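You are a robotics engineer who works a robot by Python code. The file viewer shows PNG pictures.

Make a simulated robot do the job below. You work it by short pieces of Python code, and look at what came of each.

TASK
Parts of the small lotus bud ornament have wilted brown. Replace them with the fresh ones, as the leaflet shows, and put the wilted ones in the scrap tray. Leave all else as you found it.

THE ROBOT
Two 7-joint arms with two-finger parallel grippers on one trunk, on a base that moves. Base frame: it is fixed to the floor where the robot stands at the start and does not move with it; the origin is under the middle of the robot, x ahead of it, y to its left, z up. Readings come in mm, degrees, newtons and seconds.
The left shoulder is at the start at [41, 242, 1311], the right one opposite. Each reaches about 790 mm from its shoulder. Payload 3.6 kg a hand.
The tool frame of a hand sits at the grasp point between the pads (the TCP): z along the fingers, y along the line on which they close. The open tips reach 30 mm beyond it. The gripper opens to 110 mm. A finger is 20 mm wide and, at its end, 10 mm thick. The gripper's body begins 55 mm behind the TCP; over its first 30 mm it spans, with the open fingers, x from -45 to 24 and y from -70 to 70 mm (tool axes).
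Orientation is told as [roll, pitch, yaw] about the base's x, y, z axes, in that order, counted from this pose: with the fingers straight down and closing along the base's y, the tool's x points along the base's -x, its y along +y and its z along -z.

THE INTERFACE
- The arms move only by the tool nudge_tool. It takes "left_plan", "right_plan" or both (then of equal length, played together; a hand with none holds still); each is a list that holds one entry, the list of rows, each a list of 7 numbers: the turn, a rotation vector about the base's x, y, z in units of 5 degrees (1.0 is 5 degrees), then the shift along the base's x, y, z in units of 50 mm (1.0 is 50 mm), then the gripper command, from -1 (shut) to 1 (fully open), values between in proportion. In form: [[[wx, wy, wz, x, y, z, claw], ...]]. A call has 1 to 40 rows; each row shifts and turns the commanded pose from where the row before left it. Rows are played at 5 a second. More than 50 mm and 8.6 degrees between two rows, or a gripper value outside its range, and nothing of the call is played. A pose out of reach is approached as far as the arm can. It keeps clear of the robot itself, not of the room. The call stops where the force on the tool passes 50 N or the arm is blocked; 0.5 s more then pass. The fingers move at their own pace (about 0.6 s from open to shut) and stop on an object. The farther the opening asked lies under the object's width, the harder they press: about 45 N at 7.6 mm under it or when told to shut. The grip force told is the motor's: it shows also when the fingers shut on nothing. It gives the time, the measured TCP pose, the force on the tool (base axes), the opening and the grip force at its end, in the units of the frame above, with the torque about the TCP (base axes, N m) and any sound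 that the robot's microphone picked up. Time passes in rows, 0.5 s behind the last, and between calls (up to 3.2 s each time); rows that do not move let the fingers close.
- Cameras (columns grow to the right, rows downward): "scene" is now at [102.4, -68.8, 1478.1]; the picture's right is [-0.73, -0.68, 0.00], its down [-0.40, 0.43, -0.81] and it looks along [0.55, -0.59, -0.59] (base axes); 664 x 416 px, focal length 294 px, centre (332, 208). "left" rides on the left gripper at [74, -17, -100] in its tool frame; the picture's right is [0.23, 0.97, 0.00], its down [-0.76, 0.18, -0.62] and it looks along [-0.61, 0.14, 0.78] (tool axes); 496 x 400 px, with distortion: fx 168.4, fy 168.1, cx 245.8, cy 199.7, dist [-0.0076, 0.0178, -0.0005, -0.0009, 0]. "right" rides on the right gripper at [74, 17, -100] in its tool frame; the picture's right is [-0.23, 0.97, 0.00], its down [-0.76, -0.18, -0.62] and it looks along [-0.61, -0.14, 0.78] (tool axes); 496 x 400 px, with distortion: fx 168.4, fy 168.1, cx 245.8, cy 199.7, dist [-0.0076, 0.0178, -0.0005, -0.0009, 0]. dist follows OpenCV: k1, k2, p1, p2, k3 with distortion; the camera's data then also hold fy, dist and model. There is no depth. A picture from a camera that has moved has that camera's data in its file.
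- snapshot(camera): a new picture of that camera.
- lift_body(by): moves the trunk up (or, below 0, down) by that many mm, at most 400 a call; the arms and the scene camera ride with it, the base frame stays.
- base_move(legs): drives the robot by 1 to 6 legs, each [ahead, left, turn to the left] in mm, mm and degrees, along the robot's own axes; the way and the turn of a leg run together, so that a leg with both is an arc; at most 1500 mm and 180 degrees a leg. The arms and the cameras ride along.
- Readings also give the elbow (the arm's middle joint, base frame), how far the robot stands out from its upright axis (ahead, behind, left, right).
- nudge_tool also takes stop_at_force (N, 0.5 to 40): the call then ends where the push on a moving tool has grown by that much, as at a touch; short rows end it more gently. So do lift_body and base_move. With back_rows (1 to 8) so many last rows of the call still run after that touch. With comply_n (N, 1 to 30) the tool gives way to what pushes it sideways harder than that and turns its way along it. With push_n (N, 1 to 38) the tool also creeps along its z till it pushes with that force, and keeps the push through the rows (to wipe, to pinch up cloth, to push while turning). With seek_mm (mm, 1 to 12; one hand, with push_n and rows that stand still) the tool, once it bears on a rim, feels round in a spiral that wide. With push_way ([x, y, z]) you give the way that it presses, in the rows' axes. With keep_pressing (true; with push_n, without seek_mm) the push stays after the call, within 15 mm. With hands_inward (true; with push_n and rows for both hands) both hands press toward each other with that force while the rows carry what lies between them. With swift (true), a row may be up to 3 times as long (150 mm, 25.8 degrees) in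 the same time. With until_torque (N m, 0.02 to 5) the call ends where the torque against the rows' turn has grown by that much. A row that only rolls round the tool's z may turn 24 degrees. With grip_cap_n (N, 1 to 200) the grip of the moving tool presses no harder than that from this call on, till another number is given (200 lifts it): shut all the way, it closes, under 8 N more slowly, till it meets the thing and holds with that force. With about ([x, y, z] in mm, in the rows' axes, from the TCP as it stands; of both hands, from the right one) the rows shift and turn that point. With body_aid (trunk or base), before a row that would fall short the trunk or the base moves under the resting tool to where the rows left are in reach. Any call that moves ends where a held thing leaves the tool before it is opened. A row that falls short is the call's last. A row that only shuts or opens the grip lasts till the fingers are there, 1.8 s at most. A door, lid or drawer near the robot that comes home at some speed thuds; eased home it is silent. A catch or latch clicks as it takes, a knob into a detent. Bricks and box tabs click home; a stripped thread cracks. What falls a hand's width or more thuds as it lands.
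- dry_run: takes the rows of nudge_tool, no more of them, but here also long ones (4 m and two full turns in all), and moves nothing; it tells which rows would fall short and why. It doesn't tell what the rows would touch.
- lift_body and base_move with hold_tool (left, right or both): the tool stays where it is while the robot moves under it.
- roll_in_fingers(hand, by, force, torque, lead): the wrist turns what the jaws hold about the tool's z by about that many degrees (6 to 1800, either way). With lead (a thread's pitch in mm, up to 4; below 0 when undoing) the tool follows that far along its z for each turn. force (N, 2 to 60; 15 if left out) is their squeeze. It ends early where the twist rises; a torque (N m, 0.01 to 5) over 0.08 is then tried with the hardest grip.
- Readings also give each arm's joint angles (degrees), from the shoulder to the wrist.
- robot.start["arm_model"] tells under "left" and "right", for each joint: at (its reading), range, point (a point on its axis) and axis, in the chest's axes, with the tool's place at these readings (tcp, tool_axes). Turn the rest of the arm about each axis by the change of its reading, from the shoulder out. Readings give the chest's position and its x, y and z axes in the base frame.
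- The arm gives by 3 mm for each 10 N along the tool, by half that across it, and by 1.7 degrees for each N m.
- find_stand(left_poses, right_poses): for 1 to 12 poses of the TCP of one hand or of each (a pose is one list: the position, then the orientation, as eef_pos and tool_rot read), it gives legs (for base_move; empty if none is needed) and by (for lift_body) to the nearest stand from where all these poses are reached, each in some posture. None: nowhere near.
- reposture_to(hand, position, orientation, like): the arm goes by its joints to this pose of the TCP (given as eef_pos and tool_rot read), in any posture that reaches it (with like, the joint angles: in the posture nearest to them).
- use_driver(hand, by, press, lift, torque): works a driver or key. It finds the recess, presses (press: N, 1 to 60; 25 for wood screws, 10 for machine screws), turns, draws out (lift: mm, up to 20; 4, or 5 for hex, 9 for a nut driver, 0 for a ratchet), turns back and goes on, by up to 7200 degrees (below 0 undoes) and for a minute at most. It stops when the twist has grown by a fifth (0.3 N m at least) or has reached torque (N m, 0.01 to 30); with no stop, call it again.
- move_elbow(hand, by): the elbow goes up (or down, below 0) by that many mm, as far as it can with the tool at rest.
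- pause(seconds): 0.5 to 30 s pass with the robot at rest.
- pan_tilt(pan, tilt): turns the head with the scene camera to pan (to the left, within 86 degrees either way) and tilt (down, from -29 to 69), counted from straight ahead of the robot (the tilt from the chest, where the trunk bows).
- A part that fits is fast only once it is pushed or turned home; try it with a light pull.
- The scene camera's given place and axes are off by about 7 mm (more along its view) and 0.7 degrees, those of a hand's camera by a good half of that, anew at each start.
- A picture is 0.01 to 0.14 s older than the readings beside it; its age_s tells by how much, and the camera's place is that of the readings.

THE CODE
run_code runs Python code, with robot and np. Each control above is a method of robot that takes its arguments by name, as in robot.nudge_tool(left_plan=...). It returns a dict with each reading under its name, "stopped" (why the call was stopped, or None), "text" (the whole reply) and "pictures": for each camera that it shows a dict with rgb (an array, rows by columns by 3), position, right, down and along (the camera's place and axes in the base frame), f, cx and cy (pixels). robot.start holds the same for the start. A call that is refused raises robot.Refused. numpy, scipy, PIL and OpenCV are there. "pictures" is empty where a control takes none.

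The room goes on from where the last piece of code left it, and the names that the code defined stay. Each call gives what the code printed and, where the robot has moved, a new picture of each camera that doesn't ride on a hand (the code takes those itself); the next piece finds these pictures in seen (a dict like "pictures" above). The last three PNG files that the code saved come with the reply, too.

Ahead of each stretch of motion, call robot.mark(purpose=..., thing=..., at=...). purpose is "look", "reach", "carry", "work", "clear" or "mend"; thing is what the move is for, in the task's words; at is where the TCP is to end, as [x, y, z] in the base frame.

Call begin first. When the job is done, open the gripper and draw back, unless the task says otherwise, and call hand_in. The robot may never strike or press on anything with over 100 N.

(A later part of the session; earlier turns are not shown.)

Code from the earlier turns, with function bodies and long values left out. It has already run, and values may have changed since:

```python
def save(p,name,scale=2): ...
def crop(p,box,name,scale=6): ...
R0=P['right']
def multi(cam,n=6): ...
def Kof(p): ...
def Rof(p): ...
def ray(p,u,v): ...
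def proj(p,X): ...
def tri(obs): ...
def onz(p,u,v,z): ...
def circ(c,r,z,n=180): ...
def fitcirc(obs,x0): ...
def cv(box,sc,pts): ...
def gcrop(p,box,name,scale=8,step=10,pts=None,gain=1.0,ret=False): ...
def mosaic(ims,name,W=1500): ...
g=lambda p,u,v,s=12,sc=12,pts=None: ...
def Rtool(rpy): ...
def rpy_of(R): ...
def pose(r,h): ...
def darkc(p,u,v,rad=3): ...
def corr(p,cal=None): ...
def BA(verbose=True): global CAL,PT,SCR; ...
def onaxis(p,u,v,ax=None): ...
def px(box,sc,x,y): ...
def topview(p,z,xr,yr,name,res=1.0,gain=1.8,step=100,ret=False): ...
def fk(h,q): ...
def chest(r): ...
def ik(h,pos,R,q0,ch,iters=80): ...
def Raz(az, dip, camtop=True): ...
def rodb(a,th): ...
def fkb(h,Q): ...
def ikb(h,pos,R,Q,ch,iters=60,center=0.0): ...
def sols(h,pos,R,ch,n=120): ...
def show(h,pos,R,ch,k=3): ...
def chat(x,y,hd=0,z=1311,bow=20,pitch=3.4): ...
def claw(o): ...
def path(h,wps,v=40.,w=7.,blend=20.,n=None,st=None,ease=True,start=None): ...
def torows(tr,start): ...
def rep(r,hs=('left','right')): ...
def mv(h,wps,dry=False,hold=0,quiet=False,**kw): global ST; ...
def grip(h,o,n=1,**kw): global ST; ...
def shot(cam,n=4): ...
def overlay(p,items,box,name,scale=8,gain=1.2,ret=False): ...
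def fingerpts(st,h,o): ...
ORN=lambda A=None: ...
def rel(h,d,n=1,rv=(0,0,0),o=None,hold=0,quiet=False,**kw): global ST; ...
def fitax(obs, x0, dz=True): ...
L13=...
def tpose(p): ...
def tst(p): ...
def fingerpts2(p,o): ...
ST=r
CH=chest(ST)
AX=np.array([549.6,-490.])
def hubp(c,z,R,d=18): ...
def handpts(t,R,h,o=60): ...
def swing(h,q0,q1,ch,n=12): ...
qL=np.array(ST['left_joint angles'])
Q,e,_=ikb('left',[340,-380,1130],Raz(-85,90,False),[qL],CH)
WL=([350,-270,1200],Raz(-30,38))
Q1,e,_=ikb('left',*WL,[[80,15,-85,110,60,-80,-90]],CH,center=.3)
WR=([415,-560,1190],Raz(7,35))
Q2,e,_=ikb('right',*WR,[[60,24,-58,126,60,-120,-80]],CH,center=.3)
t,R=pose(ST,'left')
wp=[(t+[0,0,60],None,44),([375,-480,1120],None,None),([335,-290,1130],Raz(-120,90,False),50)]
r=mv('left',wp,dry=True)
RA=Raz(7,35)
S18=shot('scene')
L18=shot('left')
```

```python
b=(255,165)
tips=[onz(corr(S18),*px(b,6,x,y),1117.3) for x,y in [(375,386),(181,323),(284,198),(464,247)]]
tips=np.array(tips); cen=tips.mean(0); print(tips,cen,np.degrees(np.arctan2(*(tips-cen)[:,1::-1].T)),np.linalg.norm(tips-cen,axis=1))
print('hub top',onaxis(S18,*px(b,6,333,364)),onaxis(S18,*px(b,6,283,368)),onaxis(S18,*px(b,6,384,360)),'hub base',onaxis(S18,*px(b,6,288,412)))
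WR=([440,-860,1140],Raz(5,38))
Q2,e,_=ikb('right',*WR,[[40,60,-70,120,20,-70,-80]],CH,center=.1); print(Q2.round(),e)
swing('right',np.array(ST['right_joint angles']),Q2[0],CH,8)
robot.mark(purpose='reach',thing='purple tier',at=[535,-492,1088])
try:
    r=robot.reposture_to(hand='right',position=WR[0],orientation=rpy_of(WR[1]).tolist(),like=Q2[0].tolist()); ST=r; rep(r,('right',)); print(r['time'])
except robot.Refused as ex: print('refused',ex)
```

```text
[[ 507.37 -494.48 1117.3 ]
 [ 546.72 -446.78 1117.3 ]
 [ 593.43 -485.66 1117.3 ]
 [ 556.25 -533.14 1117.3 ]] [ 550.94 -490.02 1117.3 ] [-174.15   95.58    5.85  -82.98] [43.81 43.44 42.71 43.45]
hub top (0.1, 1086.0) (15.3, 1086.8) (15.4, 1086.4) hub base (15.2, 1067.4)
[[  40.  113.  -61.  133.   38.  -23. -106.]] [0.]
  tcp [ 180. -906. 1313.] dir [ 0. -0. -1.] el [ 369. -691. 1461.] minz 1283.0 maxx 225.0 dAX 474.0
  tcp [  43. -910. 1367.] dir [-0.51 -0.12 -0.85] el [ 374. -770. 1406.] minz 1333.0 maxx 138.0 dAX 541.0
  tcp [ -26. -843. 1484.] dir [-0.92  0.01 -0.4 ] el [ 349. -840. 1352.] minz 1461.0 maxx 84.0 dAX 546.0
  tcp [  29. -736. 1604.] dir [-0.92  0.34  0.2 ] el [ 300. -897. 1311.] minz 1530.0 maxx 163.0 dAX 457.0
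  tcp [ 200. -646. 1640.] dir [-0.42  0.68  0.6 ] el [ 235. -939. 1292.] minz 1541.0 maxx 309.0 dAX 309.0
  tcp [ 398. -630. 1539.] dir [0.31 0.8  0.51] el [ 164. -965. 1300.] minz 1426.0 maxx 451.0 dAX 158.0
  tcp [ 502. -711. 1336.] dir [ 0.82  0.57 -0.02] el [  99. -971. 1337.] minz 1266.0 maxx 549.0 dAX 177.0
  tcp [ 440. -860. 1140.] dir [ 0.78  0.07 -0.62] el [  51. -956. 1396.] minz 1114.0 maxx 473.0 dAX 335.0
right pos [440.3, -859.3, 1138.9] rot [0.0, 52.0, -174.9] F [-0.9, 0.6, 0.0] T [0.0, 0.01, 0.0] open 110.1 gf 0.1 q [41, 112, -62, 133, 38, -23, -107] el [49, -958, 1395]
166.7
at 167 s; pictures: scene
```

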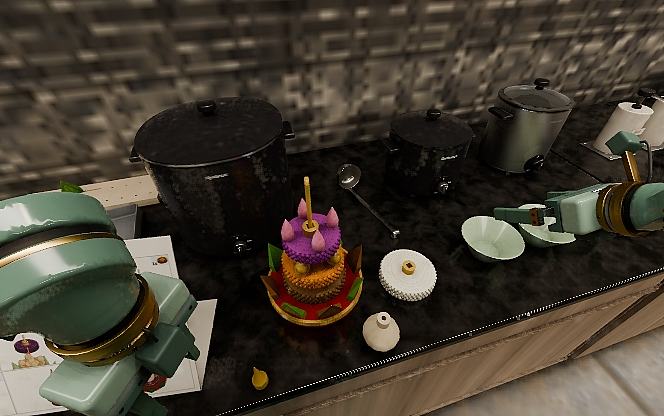

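```python
def intool(p,u,v,axis,val):
    t,R=tpose(p); o,d=ray(corr(p),u,v); o=R.T@(o-t); d=R.T@d; return o+d*(val-o[axis])/d[axis]
for u,v in [(313,145),(323,142.7),(327,143.7),(339,157),(350,157.5),(358,165),(375,183)]: print((u,v),intool(R0,u,v,0,10).round(1))
for u,v in [(224.3,153),(212.5,151.3),(207.5,166),(199,166.7),(186,195)]: print((u,v),intool(L13,u,v,0,10).round(1))
gcrop(R0,(300,135,430,230),'a.png',8,gain=1.8)
PC=np.array([550.3,-490.]); RA=Raz(6,35); dA=np.array([np.cos(np.radians(6)),np.sin(np.radians(6)),0])
GP=np.array([*PC,1095.])-17*dA
PRE=GP+[0,0,58]-22*dA
wp=[([455,-620,1165],RA,50),(PRE-25*dA,None,40),(PRE,None,37)]
mv('right',wp+[(GP,None,None),(GP+[0,0,165],None,None)],dry=True)
```

```text
(313, 145) [10.  55.6 30. ]
(323, 142.7) [10.  63.2 30.3]
(327, 143.7) [10.  65.1 27.1]
(339, 157) [10.  64.4  4.1]
(350, 157.5) [10.  69.6  0.7]
(358, 165) [10.  69.5 -9.4]
(375, 183) [ 10.   68.4 -28.2]
(224.3, 153) [ 10. -20.  29.]
(212.5, 151.3) [ 10.  -29.2  27.3]
(207.5, 166) [ 10.  -28.7   2.8]
(199, 166.7) [ 10.  -33.7  -0.4]
(186, 195) [ 10.  -33.7 -31.2]
18 rows: right hand would fall short: row 3, 4, 5, 6, 7, 8, 9, 10 (row 3: joint 4 at its end (1 is at the shoulder); short by 11.0 mm and 0.0 degrees; another posture of the arm reaches the last pose; with body_aid the robot looks for a place from which the rows are in reach)
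at 167 s; pictures: scene, a.png
```

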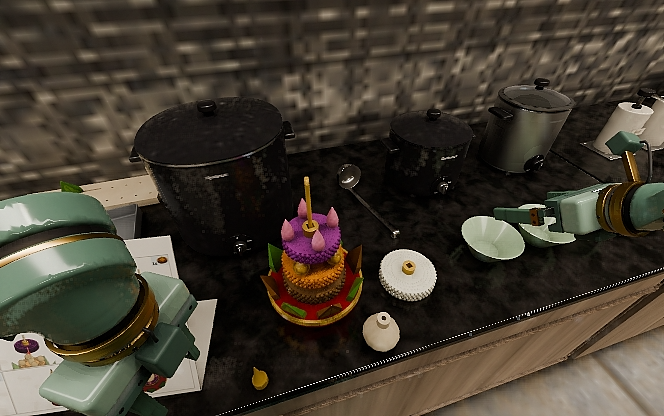

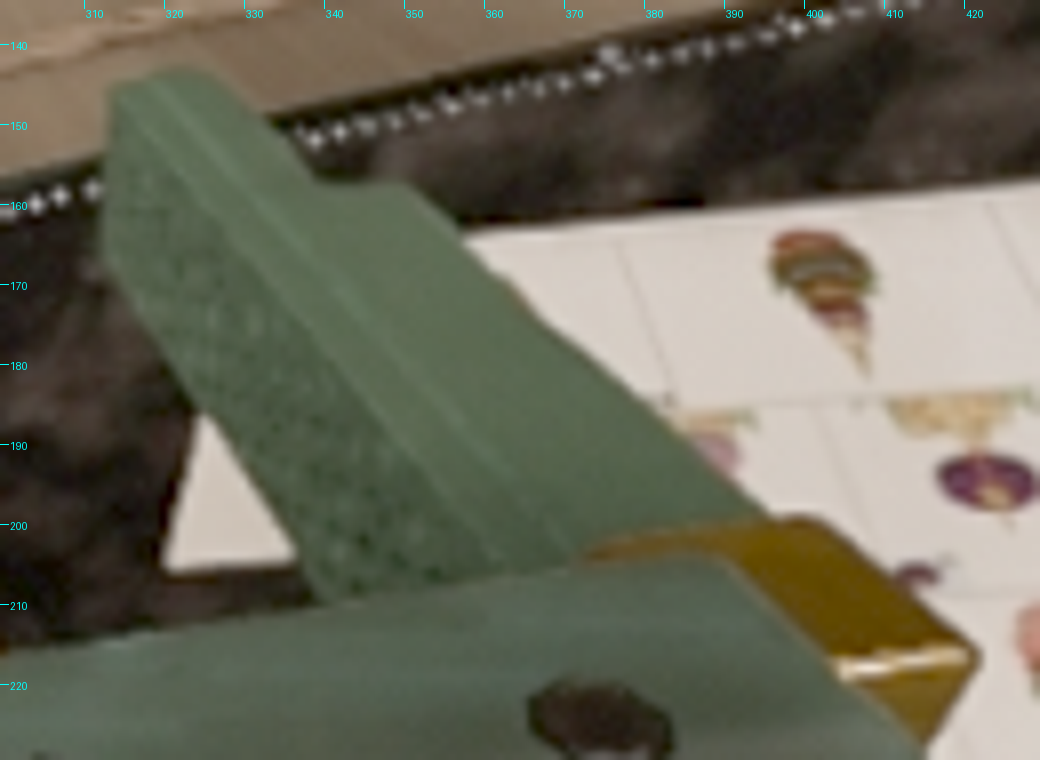

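```python
PRE=GP+[0,0,58]-18*dA
wp=[([490,-760,1135],RA,70),([495,-590,1155],None,45),(PRE-14*dA,None,38),(PRE,None,37)]
r=mv('right',wp+[(GP,None,None),(GP+[0,0,165],None,None)],dry=True,blend=10)
if 'every row' in r['text']:
    mv('right',wp,blend=10,hold=1)
    R19=shot('right');S19=shot('scene');L19=shot('left')
    print(tpose(R19)[0],PRE)
    def pinks(c,a0): return [[c[0]+43.3*np.cos(np.radians(a0+k*90)),c[1]+43.3*np.sin(np.radians(a0+k*90)),1117.3] for k in range(4)]
    overlay(R19,[circ(PC,15,1086,36),circ(AX,4,1194.5,12),pinks(PC,6),fingerpts2(R19,37)],(170,40,330,230),'a.png',6)
    save(R19,'b.png',2.5)
```

```text
17 rows: every row is in reach
right pos [514.2, -491.0, 1153.7] rot [0.0, 55.0, -174.1] F [-0.1, 0.3, -0.2] T [0.02, 0.0, 0.02] open 36.8 gf 0.0 q [58, 27, -65, 130, 57, -126, -68] el [342, -776, 1154]
  >> right joints allow a turn about the tool's z of: [150.0, -160.0]
   err [-1.3  2.7  0.7] [-0.   0.  -0.1]
[ 514.92 -491.21 1153.05] [ 515.49 -493.66 1153.  ]
at 170 s; pictures: scene, a.png, b.png
```

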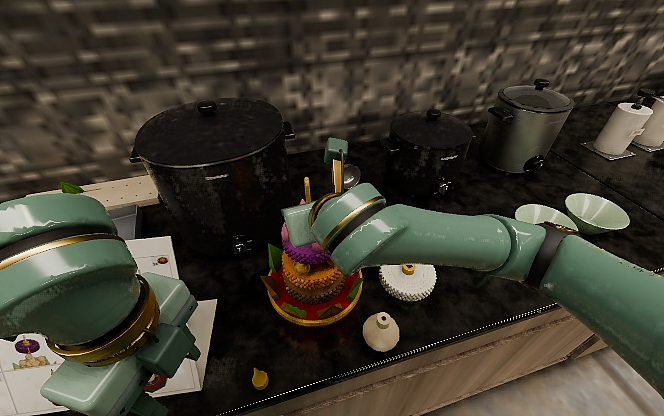

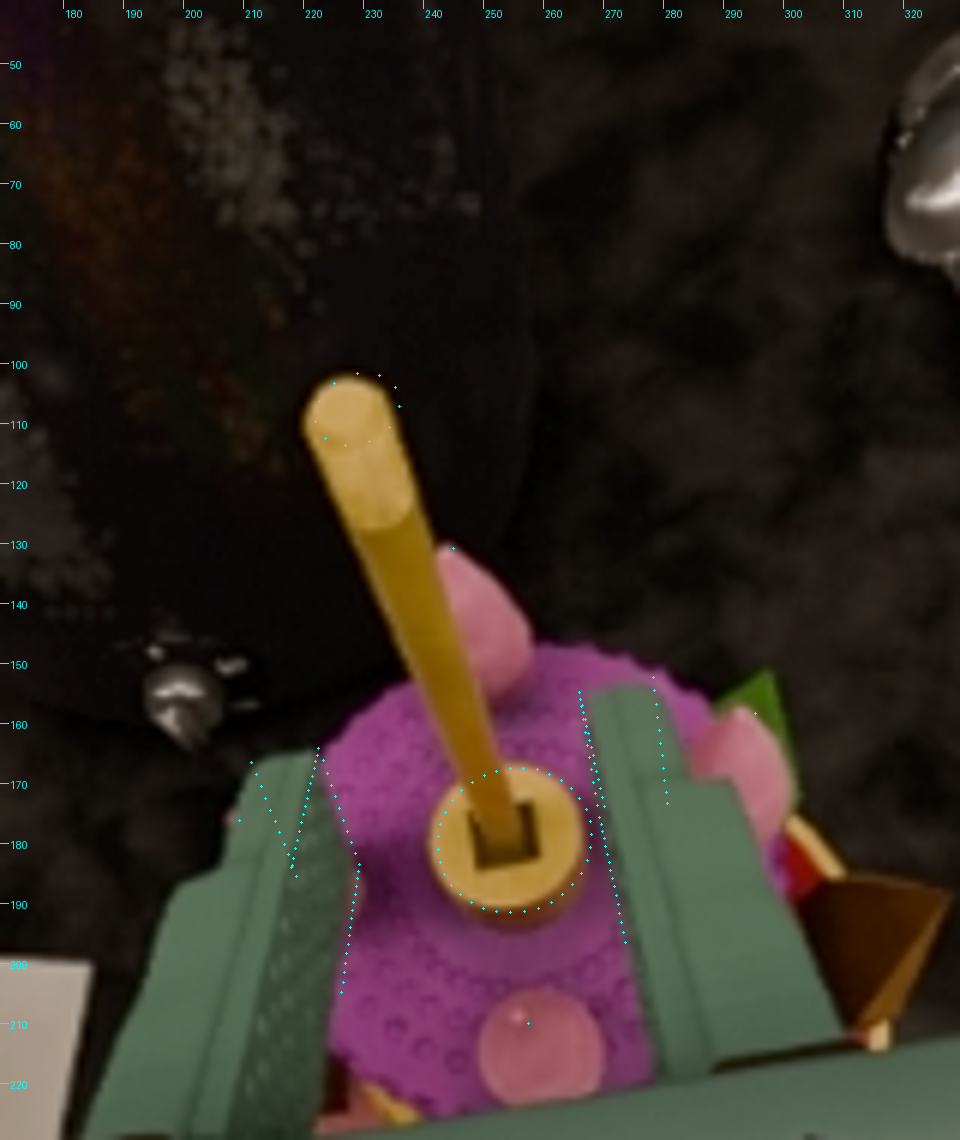

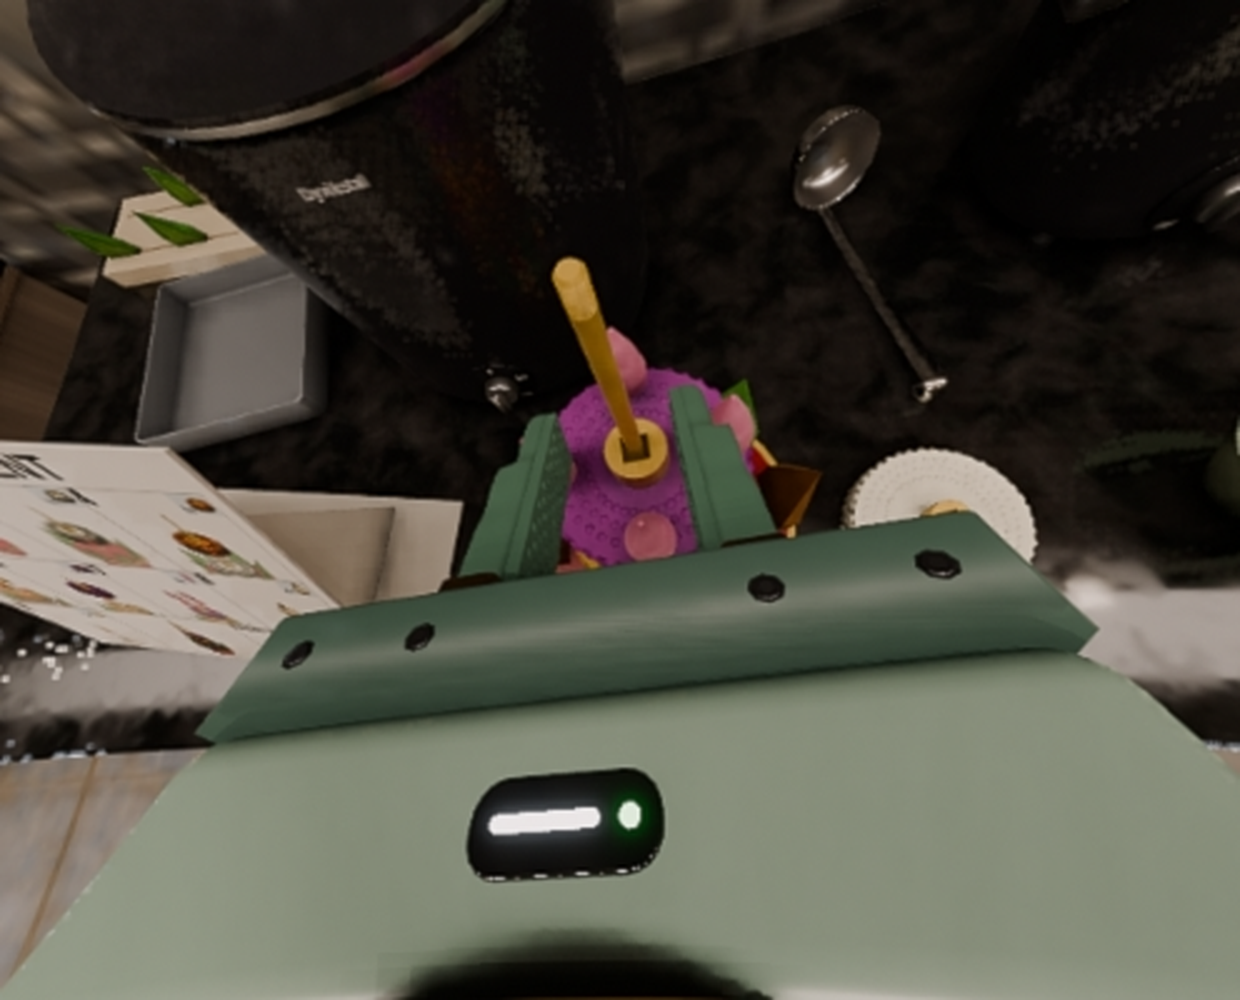

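```python
hc=onz(corr(R19),253.9,178.7,1086); rt=onz(corr(R19),227.3,107.2,1194.5); print(hc,rt,onz(corr(R19),255.8,208.8,1117.3),onz(corr(R19),243.8,130,1117.3),onz(corr(R19),293.5,157.5,1117.3))
PC=hc[:2]; GP=np.array([*PC,1095.5])-17*dA
mv('right',[(GP+[0,0,42]-8*dA,RA,37),(GP+[0,0,20],None,None),(GP,None,None)],start=tpose(R19),v=18,blend=6,hold=1)
R20=shot('right');L20=shot('left');print(tpose(R20)[0],GP)
overlay(R20,[circ(PC,15,1086,36),fingerpts2(R20,37)],(170,80,330,230),'a.png',6)
gcrop(L20,(330,150,496,330),'b.png',6,gain=1.3)
```

```text
[ 551.25 -488.61 1086.  ] [ 550.14 -488.99 1194.5 ] [ 508.56 -492.92 1117.3 ] [ 594.82 -484.06 1117.3 ] [ 555.97 -531.34 1117.3 ]
right pos [535.2, -492.3, 1096.3] rot [0.0, 55.0, -174.1] F [-0.8, -0.5, -0.3] T [0.03, 0.0, -0.01] open 36.8 gf 0.1 q [55, 29, -72, 123, 43, -110, -74] el [331, -785, 1144]
  >> right joints allow a turn about the tool's z of: [160.0, -160.0]
   err [ 0.9 -1.9  0.8] [-0.  -0.  -0.1]
[ 535.49 -490.8  1098.71] [ 534.35 -490.38 1095.5 ]
at 172 s; pictures: scene, a.png, b.png
```

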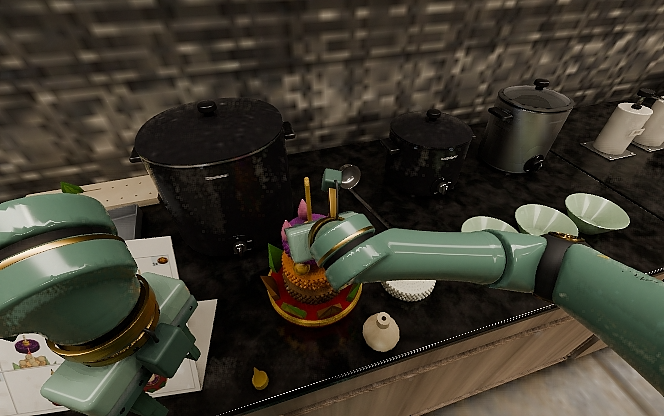

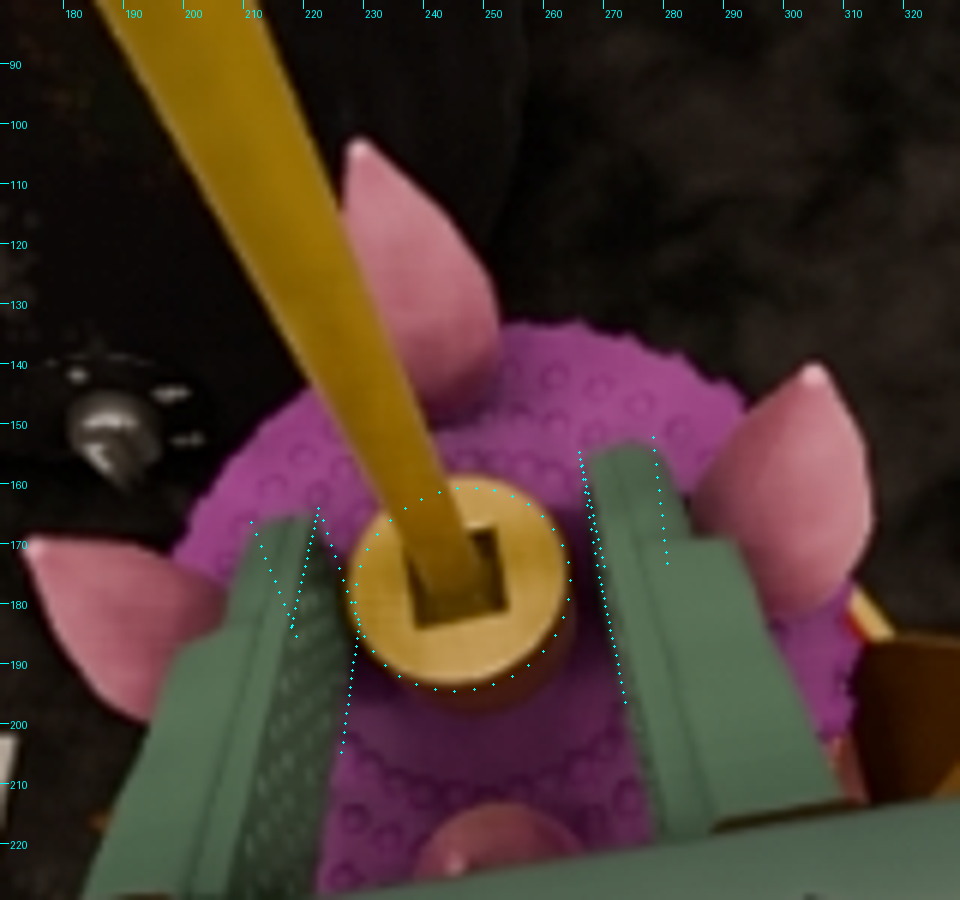

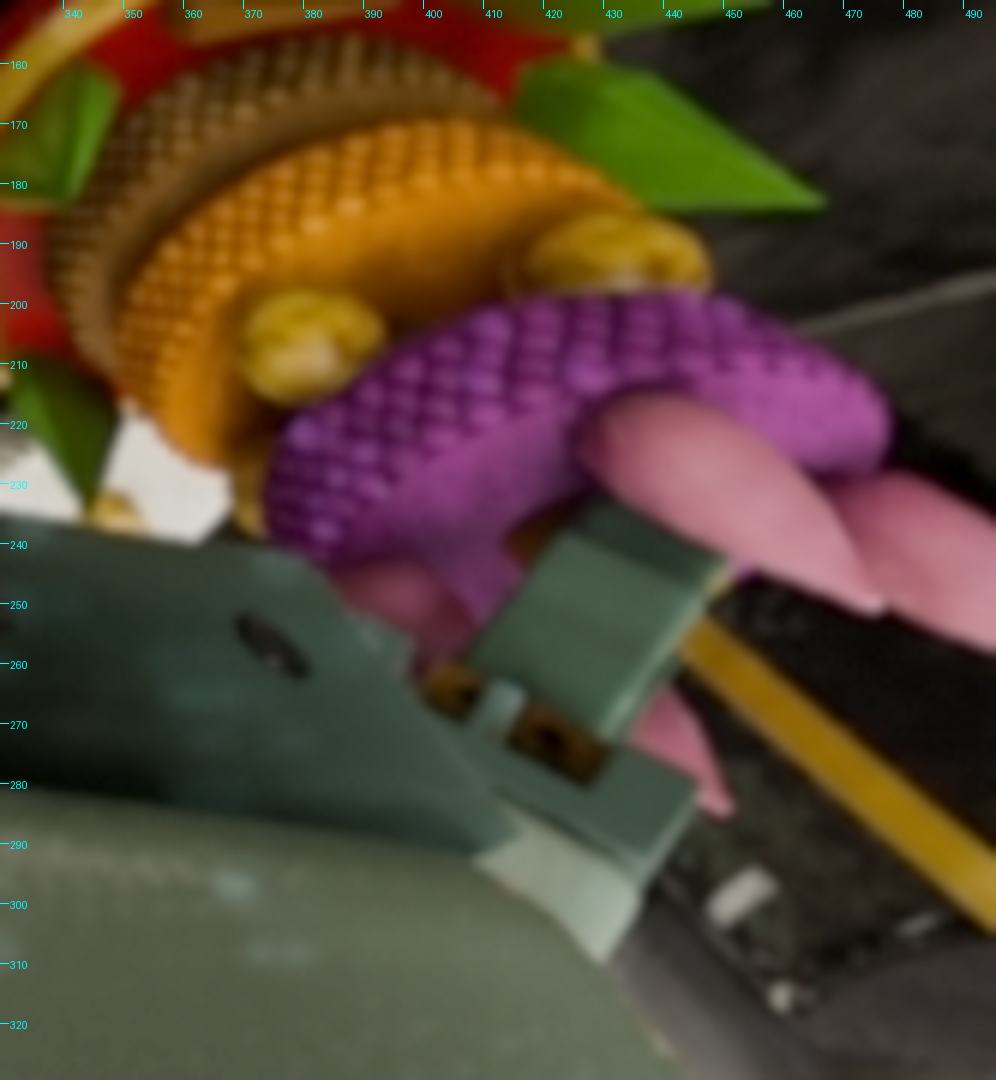

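```python
t,R=tpose(R20); X=onz(corr(R20),245.6,175.7,1086+2.3); off=R.T@(X-t); print(X,off)
rel('right',R[:,1]*off[1]+[0,0,-0.7],o=36,quiet=True)
grip('right',0,grip_cap_n=200)
R21=shot('right'); PUR_G=pose(ST,'right'); print(tpose(R21)[0])
robot.mark(purpose='carry',thing='purple tier',at=[425,-1042,900])
r=rel('right',[0,0,16],n=2,stop_at_force=10,hold=2)
R22=shot('right')
mosaic([gcrop(R21,(190,120,310,230),None,6,ret=True,gain=1.3),gcrop(R22,(190,120,310,230),None,6,ret=True,gain=1.3)],'a.png')
```

```text
[ 551.77 -488.44 1088.3 ] [ 0.92 -0.68 19.43]
right pos [534.9, -491.3, 1095.0] rot [0.1, 54.8, -173.5] F [-0.6, 0.2, -0.3] T [-0.01, 0.01, -0.02] open 28.5 gf 45.1 q [55, 29, -72, 123, 43, -109, -74] el [329, -787, 1147]
  >> right joints allow a turn about the tool's z of: [160.0, -160.0]
[ 534.27 -489.91 1097.01]
right pos [534.8, -491.6, 1111.1] rot [-0.1, 54.8, -173.7] F [0.5, 2.4, -2.1] T [0.07, 0.02, 0.02] open 28.5 gf 44.5 q [56, 29, -70, 124, 46, -112, -74] el [332, -785, 1145]
  >> right joints allow a turn about the tool's z of: [160.0, -150.0]
at 174 s; pictures: scene, a.png
```

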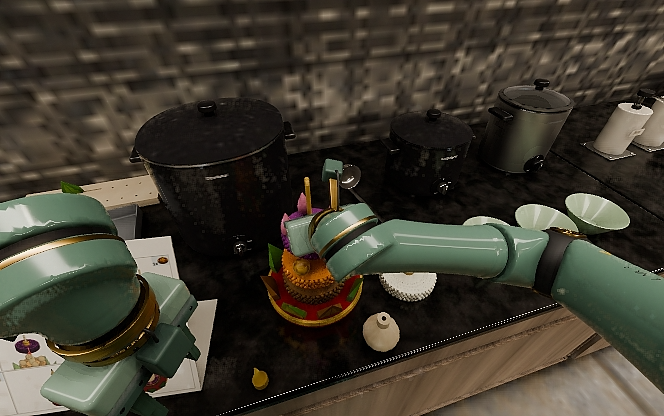

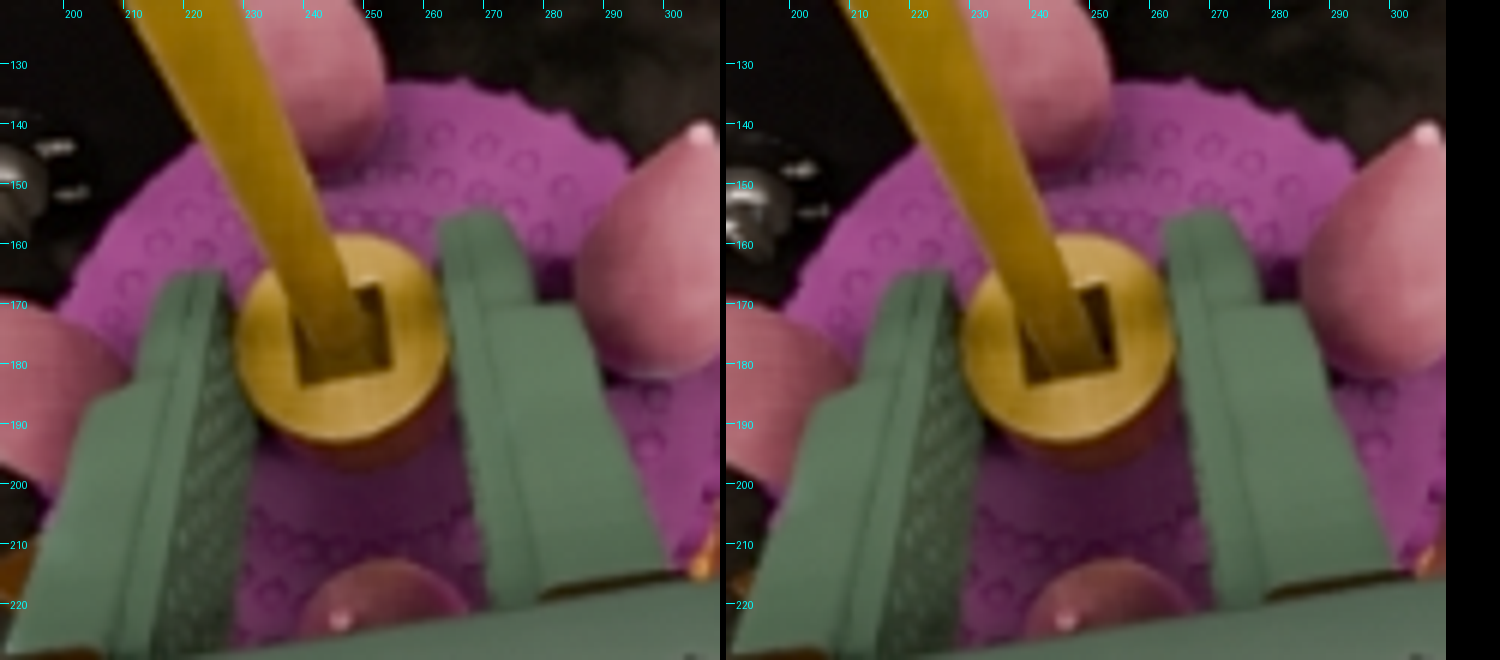

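```python
def dirv(az): return np.array([np.cos(np.radians(az)),np.sin(np.radians(az)),0])
t,R=pose(ST,'right'); PURP=np.array([432,-1037.]); RPP=Raz(-10,35); TP=np.array([*PURP,975])-17*dirv(-10)
tr1,s0=path('right',[(t+[0,0.9,12],None,None),(t+[0,0.9,150],None,None)],v=24,ease=False,blend=0)
tr2,_=path('right',[(t+[0,0.9,166],None,None),([520,-640,1270],None,None),([470,-860,1170],RPP,None),(TP+[0,10,70],None,None),(TP,None,None)],start=tr1[-1][:2],blend=12)
rows_=torows(tr1+tr2,s0); d=robot.dry_run(right_plan=[rows_])['text']; print(d)
if 'every row' in d:
    r=robot.nudge_tool(right_plan=[rows_]); ST=r; rep(r,('right',))
    R23=shot('right');S23=shot('scene');L23=shot('left')
    save(R23,'a.png',2.5); gcrop(S23,(255,165,375,335),'b.png',6,gain=1.3)
```

```text
every row is in reach
right pos [415.3, -1035.3, 973.7] rot [0.0, 55.3, 169.8] F [1.3, -0.2, -1.2] T [0.02, 0.04, 0.02] open 28.7 gf 44.8 q [-46, 60, 29, 96, 68, -16, -173] el [4, -936, 1197]
  >> right joints allow a turn about the tool's z of: [360.0, -110.0]
at 179 s; pictures: scene, a.png, b.png
```

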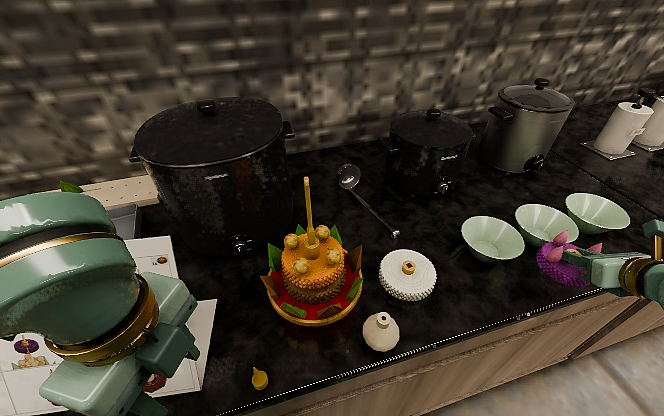

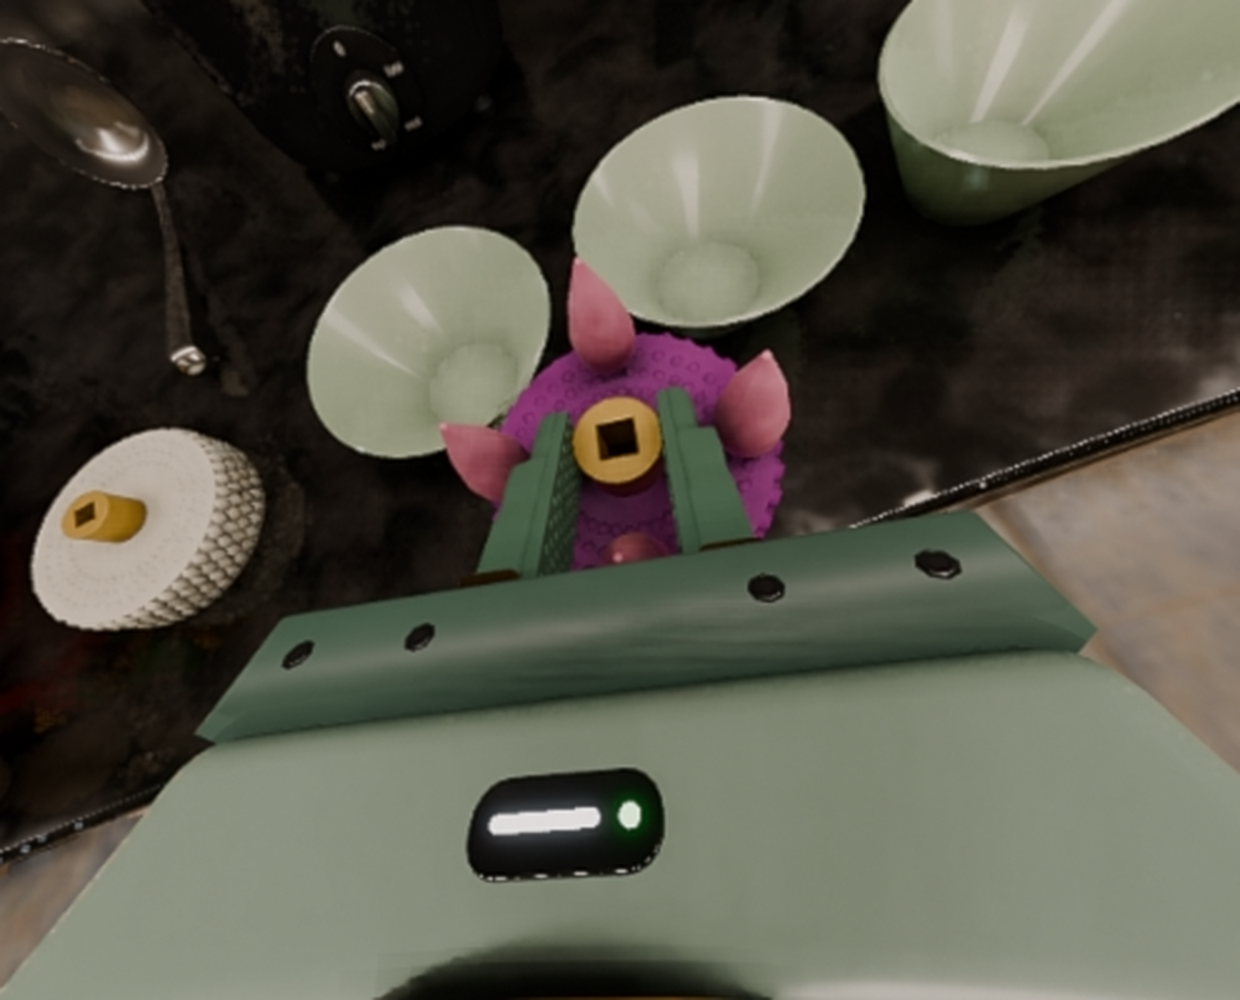

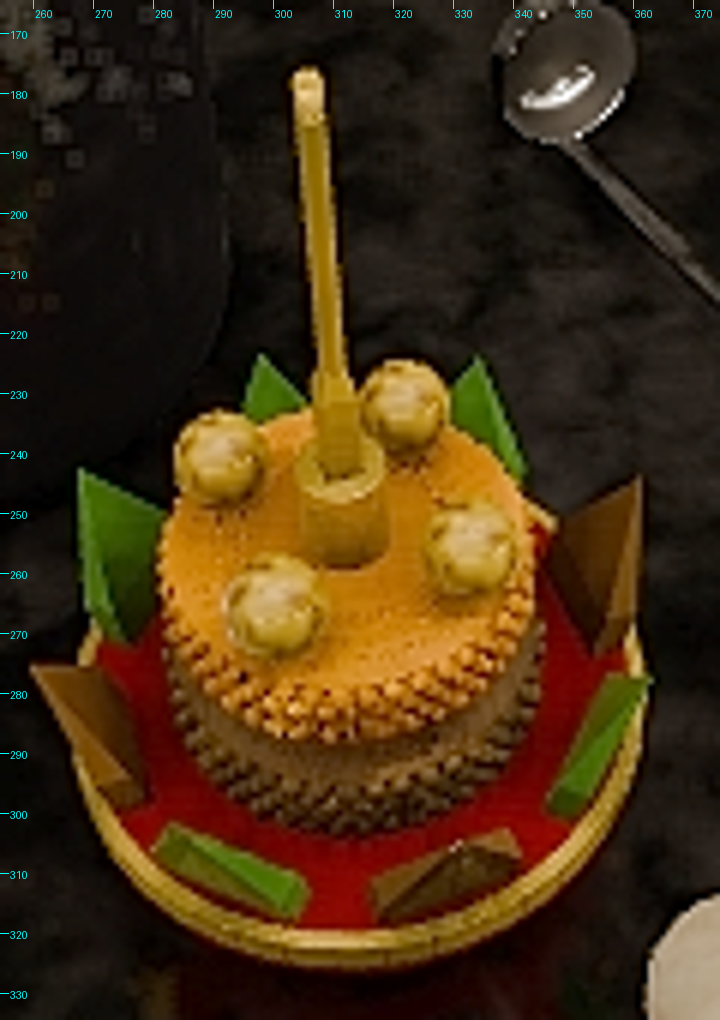

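```python
c1R=cv((0,0),2.5,[(308,370),(340,290),(400,238),(470,226),(530,255),(550,310),(380,456),(330,430)])
c2R=cv((0,0),2.5,[(574,220),(620,140),(740,97),(830,120),(864,190),(810,285),(700,328),(620,310)])
c1S=[(461,232),(470,217.5),(490,215.5),(512,225),(524.5,243),(515,256),(497,258),(473,249)]
c2S=[(514,218),(522,206),(540,203),(562,212),(578,229)]
g1=fitcirc([(corr(R23),c1R),(corr(S23),c1S)],[562,-954,75,911]);g2=fitcirc([(corr(R23),c2R),(corr(S23),c2S)],[564,-1120,75,911]);print(g1,g2)
print('edge',[onz(corr(R23),u/2.5,v/2.5,851).round() for u,v in [(850,528),(1240,397),(0,855)]])
print('gaps',[np.linalg.norm(g[0][:2]-PURP)-g[0][2]-57 for g in (g1,g2)])
mv('right',[(pose(ST,'right')[0]+[0,0,-70],None,None)],dry=True)
```

```text
(array([ 558.49, -951.89,   73.27,  913.34]), array([0.3, 0.9, 0.6, 0.2, 0.5, 0.3, 0.3, 0.1, 0.4, 0.1, 1.1, 1.1, 0.8, 0.6, 0.1, 0.9])) (array([  562.13, -1117.41,    73.26,   914.54]), array([0.8, 0.1, 0.5, 0.6, 0.4, 1.1, 0.5, 0.3, 0.9, 1.1, 1.4, 0.8, 1.1]))
edge [array([  389., -1132.,   851.]), array([  390., -1311.,   851.]), array([ 373., -614.,  851.])]
gaps [np.float64(22.186126674937384), np.float64(22.709457315865848)]
4 rows: every row is in reach
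at 179 s; pictures: scene
```

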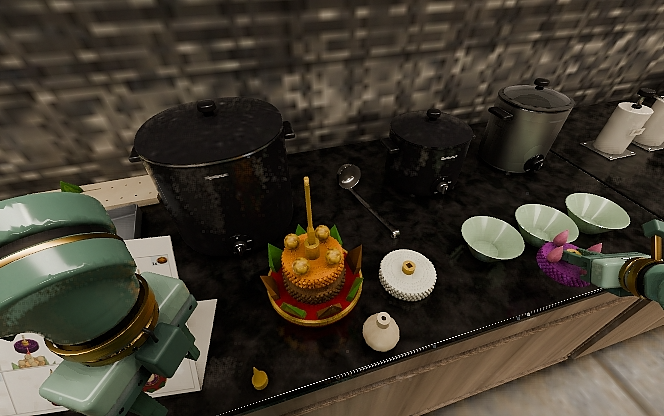

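```python
t,R=pose(ST,'right')
mv('right',[(t+[5,0,-55],Raz(-10,35),None)],v=25,quiet=True)
r=rel('right',[0,0,-26],n=10,stop_at_force=4,hold=2)
R24=shot('right'); PUR_P=pose(ST,'right'); print(tpose(R24)[0])
if r['stopped']:
    robot.mark(purpose='clear',thing='purple tier',at=(PUR_P[0]+[-20,0,70]).tolist())
    grip('right',36.5,n=2)
    R25=shot('right')
    mosaic([gcrop(R24,(170,90,330,230),None,4.5,ret=True,gain=1.3),gcrop(R25,(170,90,330,230),None,4.5,ret=True,gain=1.3)],'a.png')
b=(255,165)
for n,(x,y) in dict(hubL=(299,470),hubR=(384,462),hubbL=(302,548),hubbR=(388,540),sq=(333,385),sq2=(333,368),orL=(160,560),orR=(533,550)).items(): print(n,onaxis(S23,*px(b,6,x,y)))
```

```text
STOPPED: stopped in row 8 (right hand): the force on the tool changed by as much as was asked; the commanded pose now lies on the row's line, as far along as the tool got
right pos [422.0, -1035.1, 905.7] rot [-0.1, 54.9, 169.6] F [-0.7, 0.1, -0.8] T [0.01, 0.02, 0.0] open 28.7 gf 45.0 q [-33, 64, 5, 83, 57, -1, -166] el [45, -939, 1184]
  >> right joints allow a turn about the tool's z of: [360.0, -160.0]
  >> stopped in row 8 (right hand): the force on the tool changed by as much as was asked; the commanded pose now lies on the row's line, as far along as the tool got
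[  421.63 -1033.51   905.75]
right pos [421.6, -1035.4, 905.2] rot [-0.1, 54.9, 169.6] F [-0.6, 0.1, 0.8] T [0.0, 0.0, -0.01] open 36.4 gf 0.0 q [-33, 64, 5, 83, 57, -1, -166] el [45, -939, 1184]
  >> right joints allow a turn about the tool's z of: [360.0, -160.0]
hubL (13.6, 1040.6)
hubR (13.7, 1040.7)
hubbL (15.4, 1001.7)
hubbR (13.5, 1001.4)
sq (0.5, 1077.5)
sq2 (0.0, 1084.9)
orL (61.7, 1014.1)
orR (62.2, 1000.8)
at 183 s; pictures: scene, a.png
```

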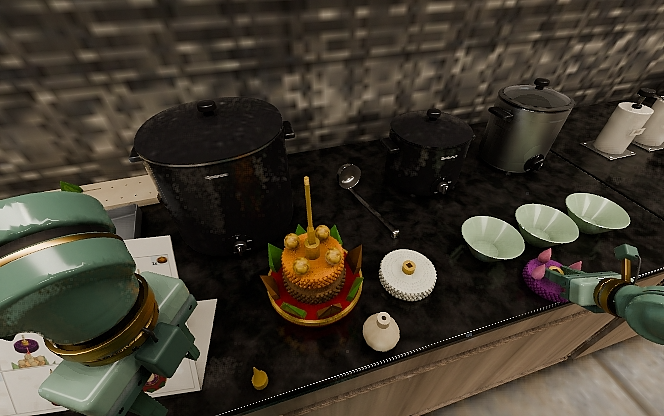

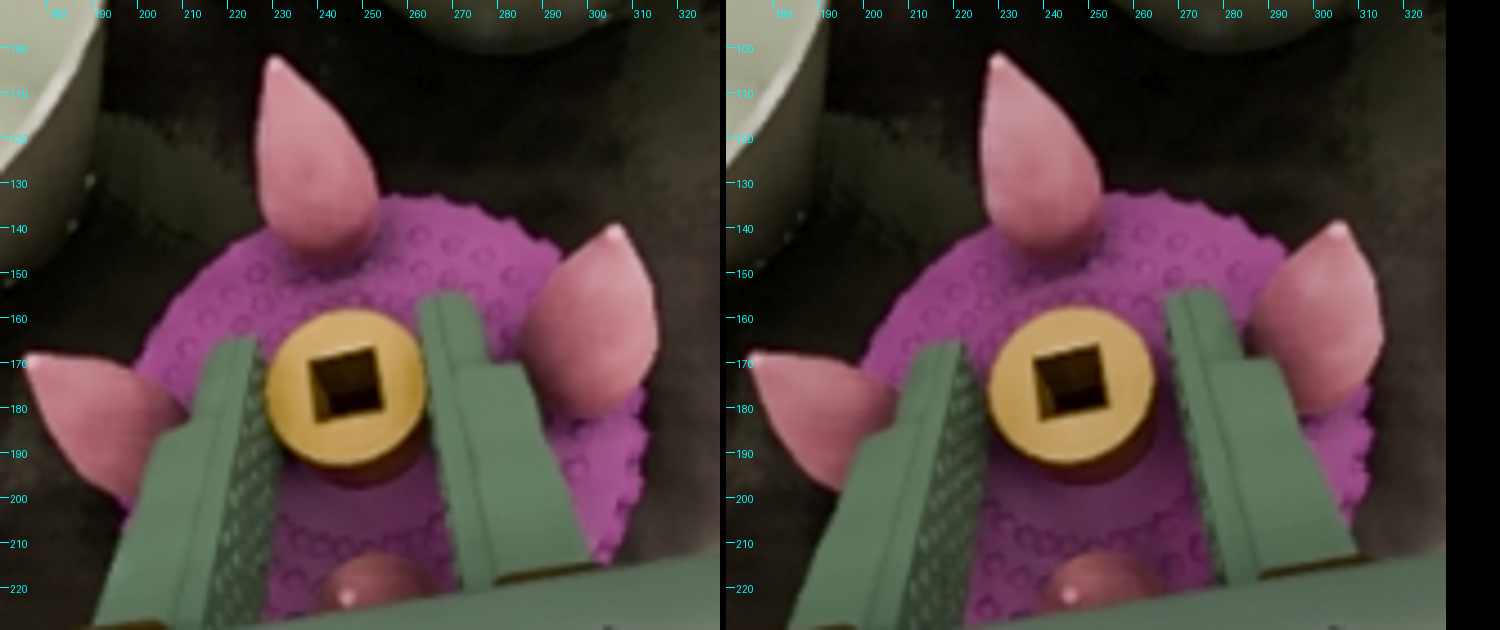

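```python
t,R=pose(ST,'right'); AXR=np.array([550.6,-488.8])
GO=np.array([*AXR,1047.])-17*dA; PRE=GO+[0,0,35]-10*dA
wp=[(t+[0,0,25],None,None),(t+[-5,1,70],None,None),([470,-800,1070],Raz(0,35),42),([492,-570,1100],RA,None),(PRE-20*dA,None,None),(PRE,None,40)]
r=mv('right',wp+[(GO,None,None),(GO+[0,0,240],None,None)],dry=True,blend=10)
if 'every row' in r['text']:
    robot.mark(purpose='reach',thing='orange tier',at=GO.tolist())
    mv('right',wp,blend=10,hold=1)
    R26=shot('right');L26=shot('left')
    print(tpose(R26)[0],PRE)
    overlay(R26,[circ(AXR,14.5,1041,36),fingerpts2(R26,40)],(170,60,330,230),'a.png',6)
    gcrop(L26,(330,150,496,330),'b.png',6,gain=1.3)
```

```text
25 rows: every row is in reach
right pos [522.3, -492.8, 1081.9] rot [0.1, 55.2, -173.6] F [-0.5, -0.5, -0.3] T [-0.01, 0.01, -0.01] open 39.8 gf 0.0 q [26, 14, -44, 125, 24, -107, -106] el [234, -714, 1035]
  >> right joints allow a turn about the tool's z of: [60.0, -160.0]
   err [-1.4 -1.2 -0.1] [-0.  -0.2  0.3]
[ 522.38 -491.23 1082.32] [ 523.75 -491.62 1082.  ]
at 188 s; pictures: scene, a.png, b.png
```

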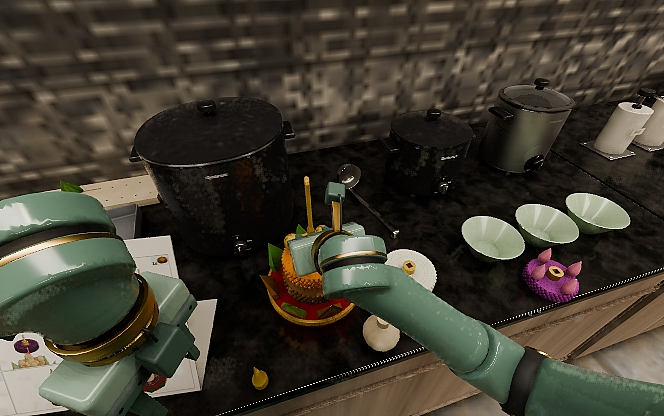

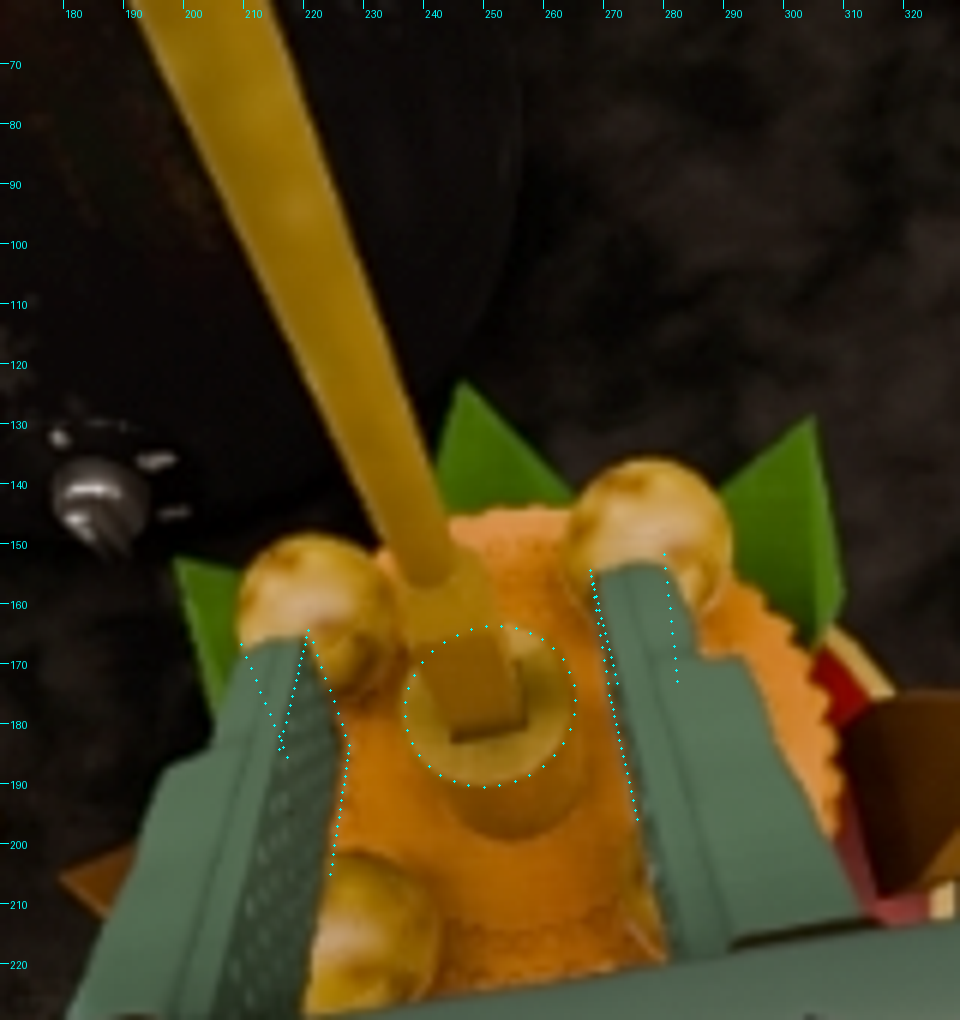

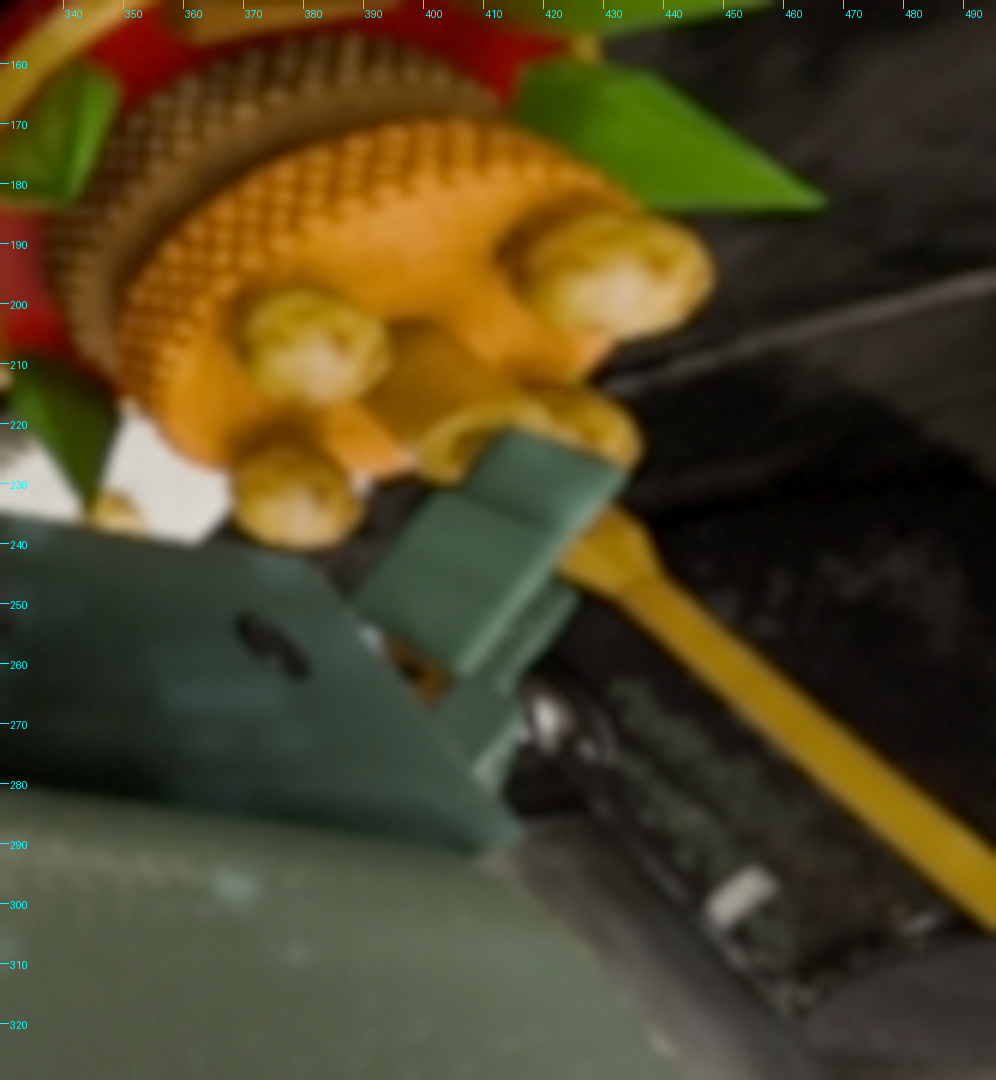

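```python
X=onz(corr(R26),250.5,176.4,1041); print(X)
GO=np.array([X[0],X[1],1047.])-17*dA
mv('right',[(GO,RA,36)],start=tpose(R26),v=18,hold=1)
R27=shot('right')
overlay(R27,[circ(X,14.5,1041,36),fingerpts2(R27,36)],(190,120,310,230),'a.png',7)
print(tpose(R27)[0],GO)
```

```text
[ 551.31 -488.28 1041.  ]
right pos [535.1, -489.5, 1046.6] rot [0.0, 54.8, -173.8] F [-0.5, -0.8, -0.3] T [-0.02, 0.01, -0.02] open 36.6 gf 0.1 q [26, 16, -47, 119, 20, -99, -105] el [234, -725, 1037]
  >> right joints allow a turn about the tool's z of: [70.0, -160.0]
   err [ 0.7  0.6 -0.4] [-0.   0.2  0.2]
[ 534.73 -489.23 1047.26] [ 534.4  -490.05 1047.  ]
at 189 s; pictures: scene, a.png
```

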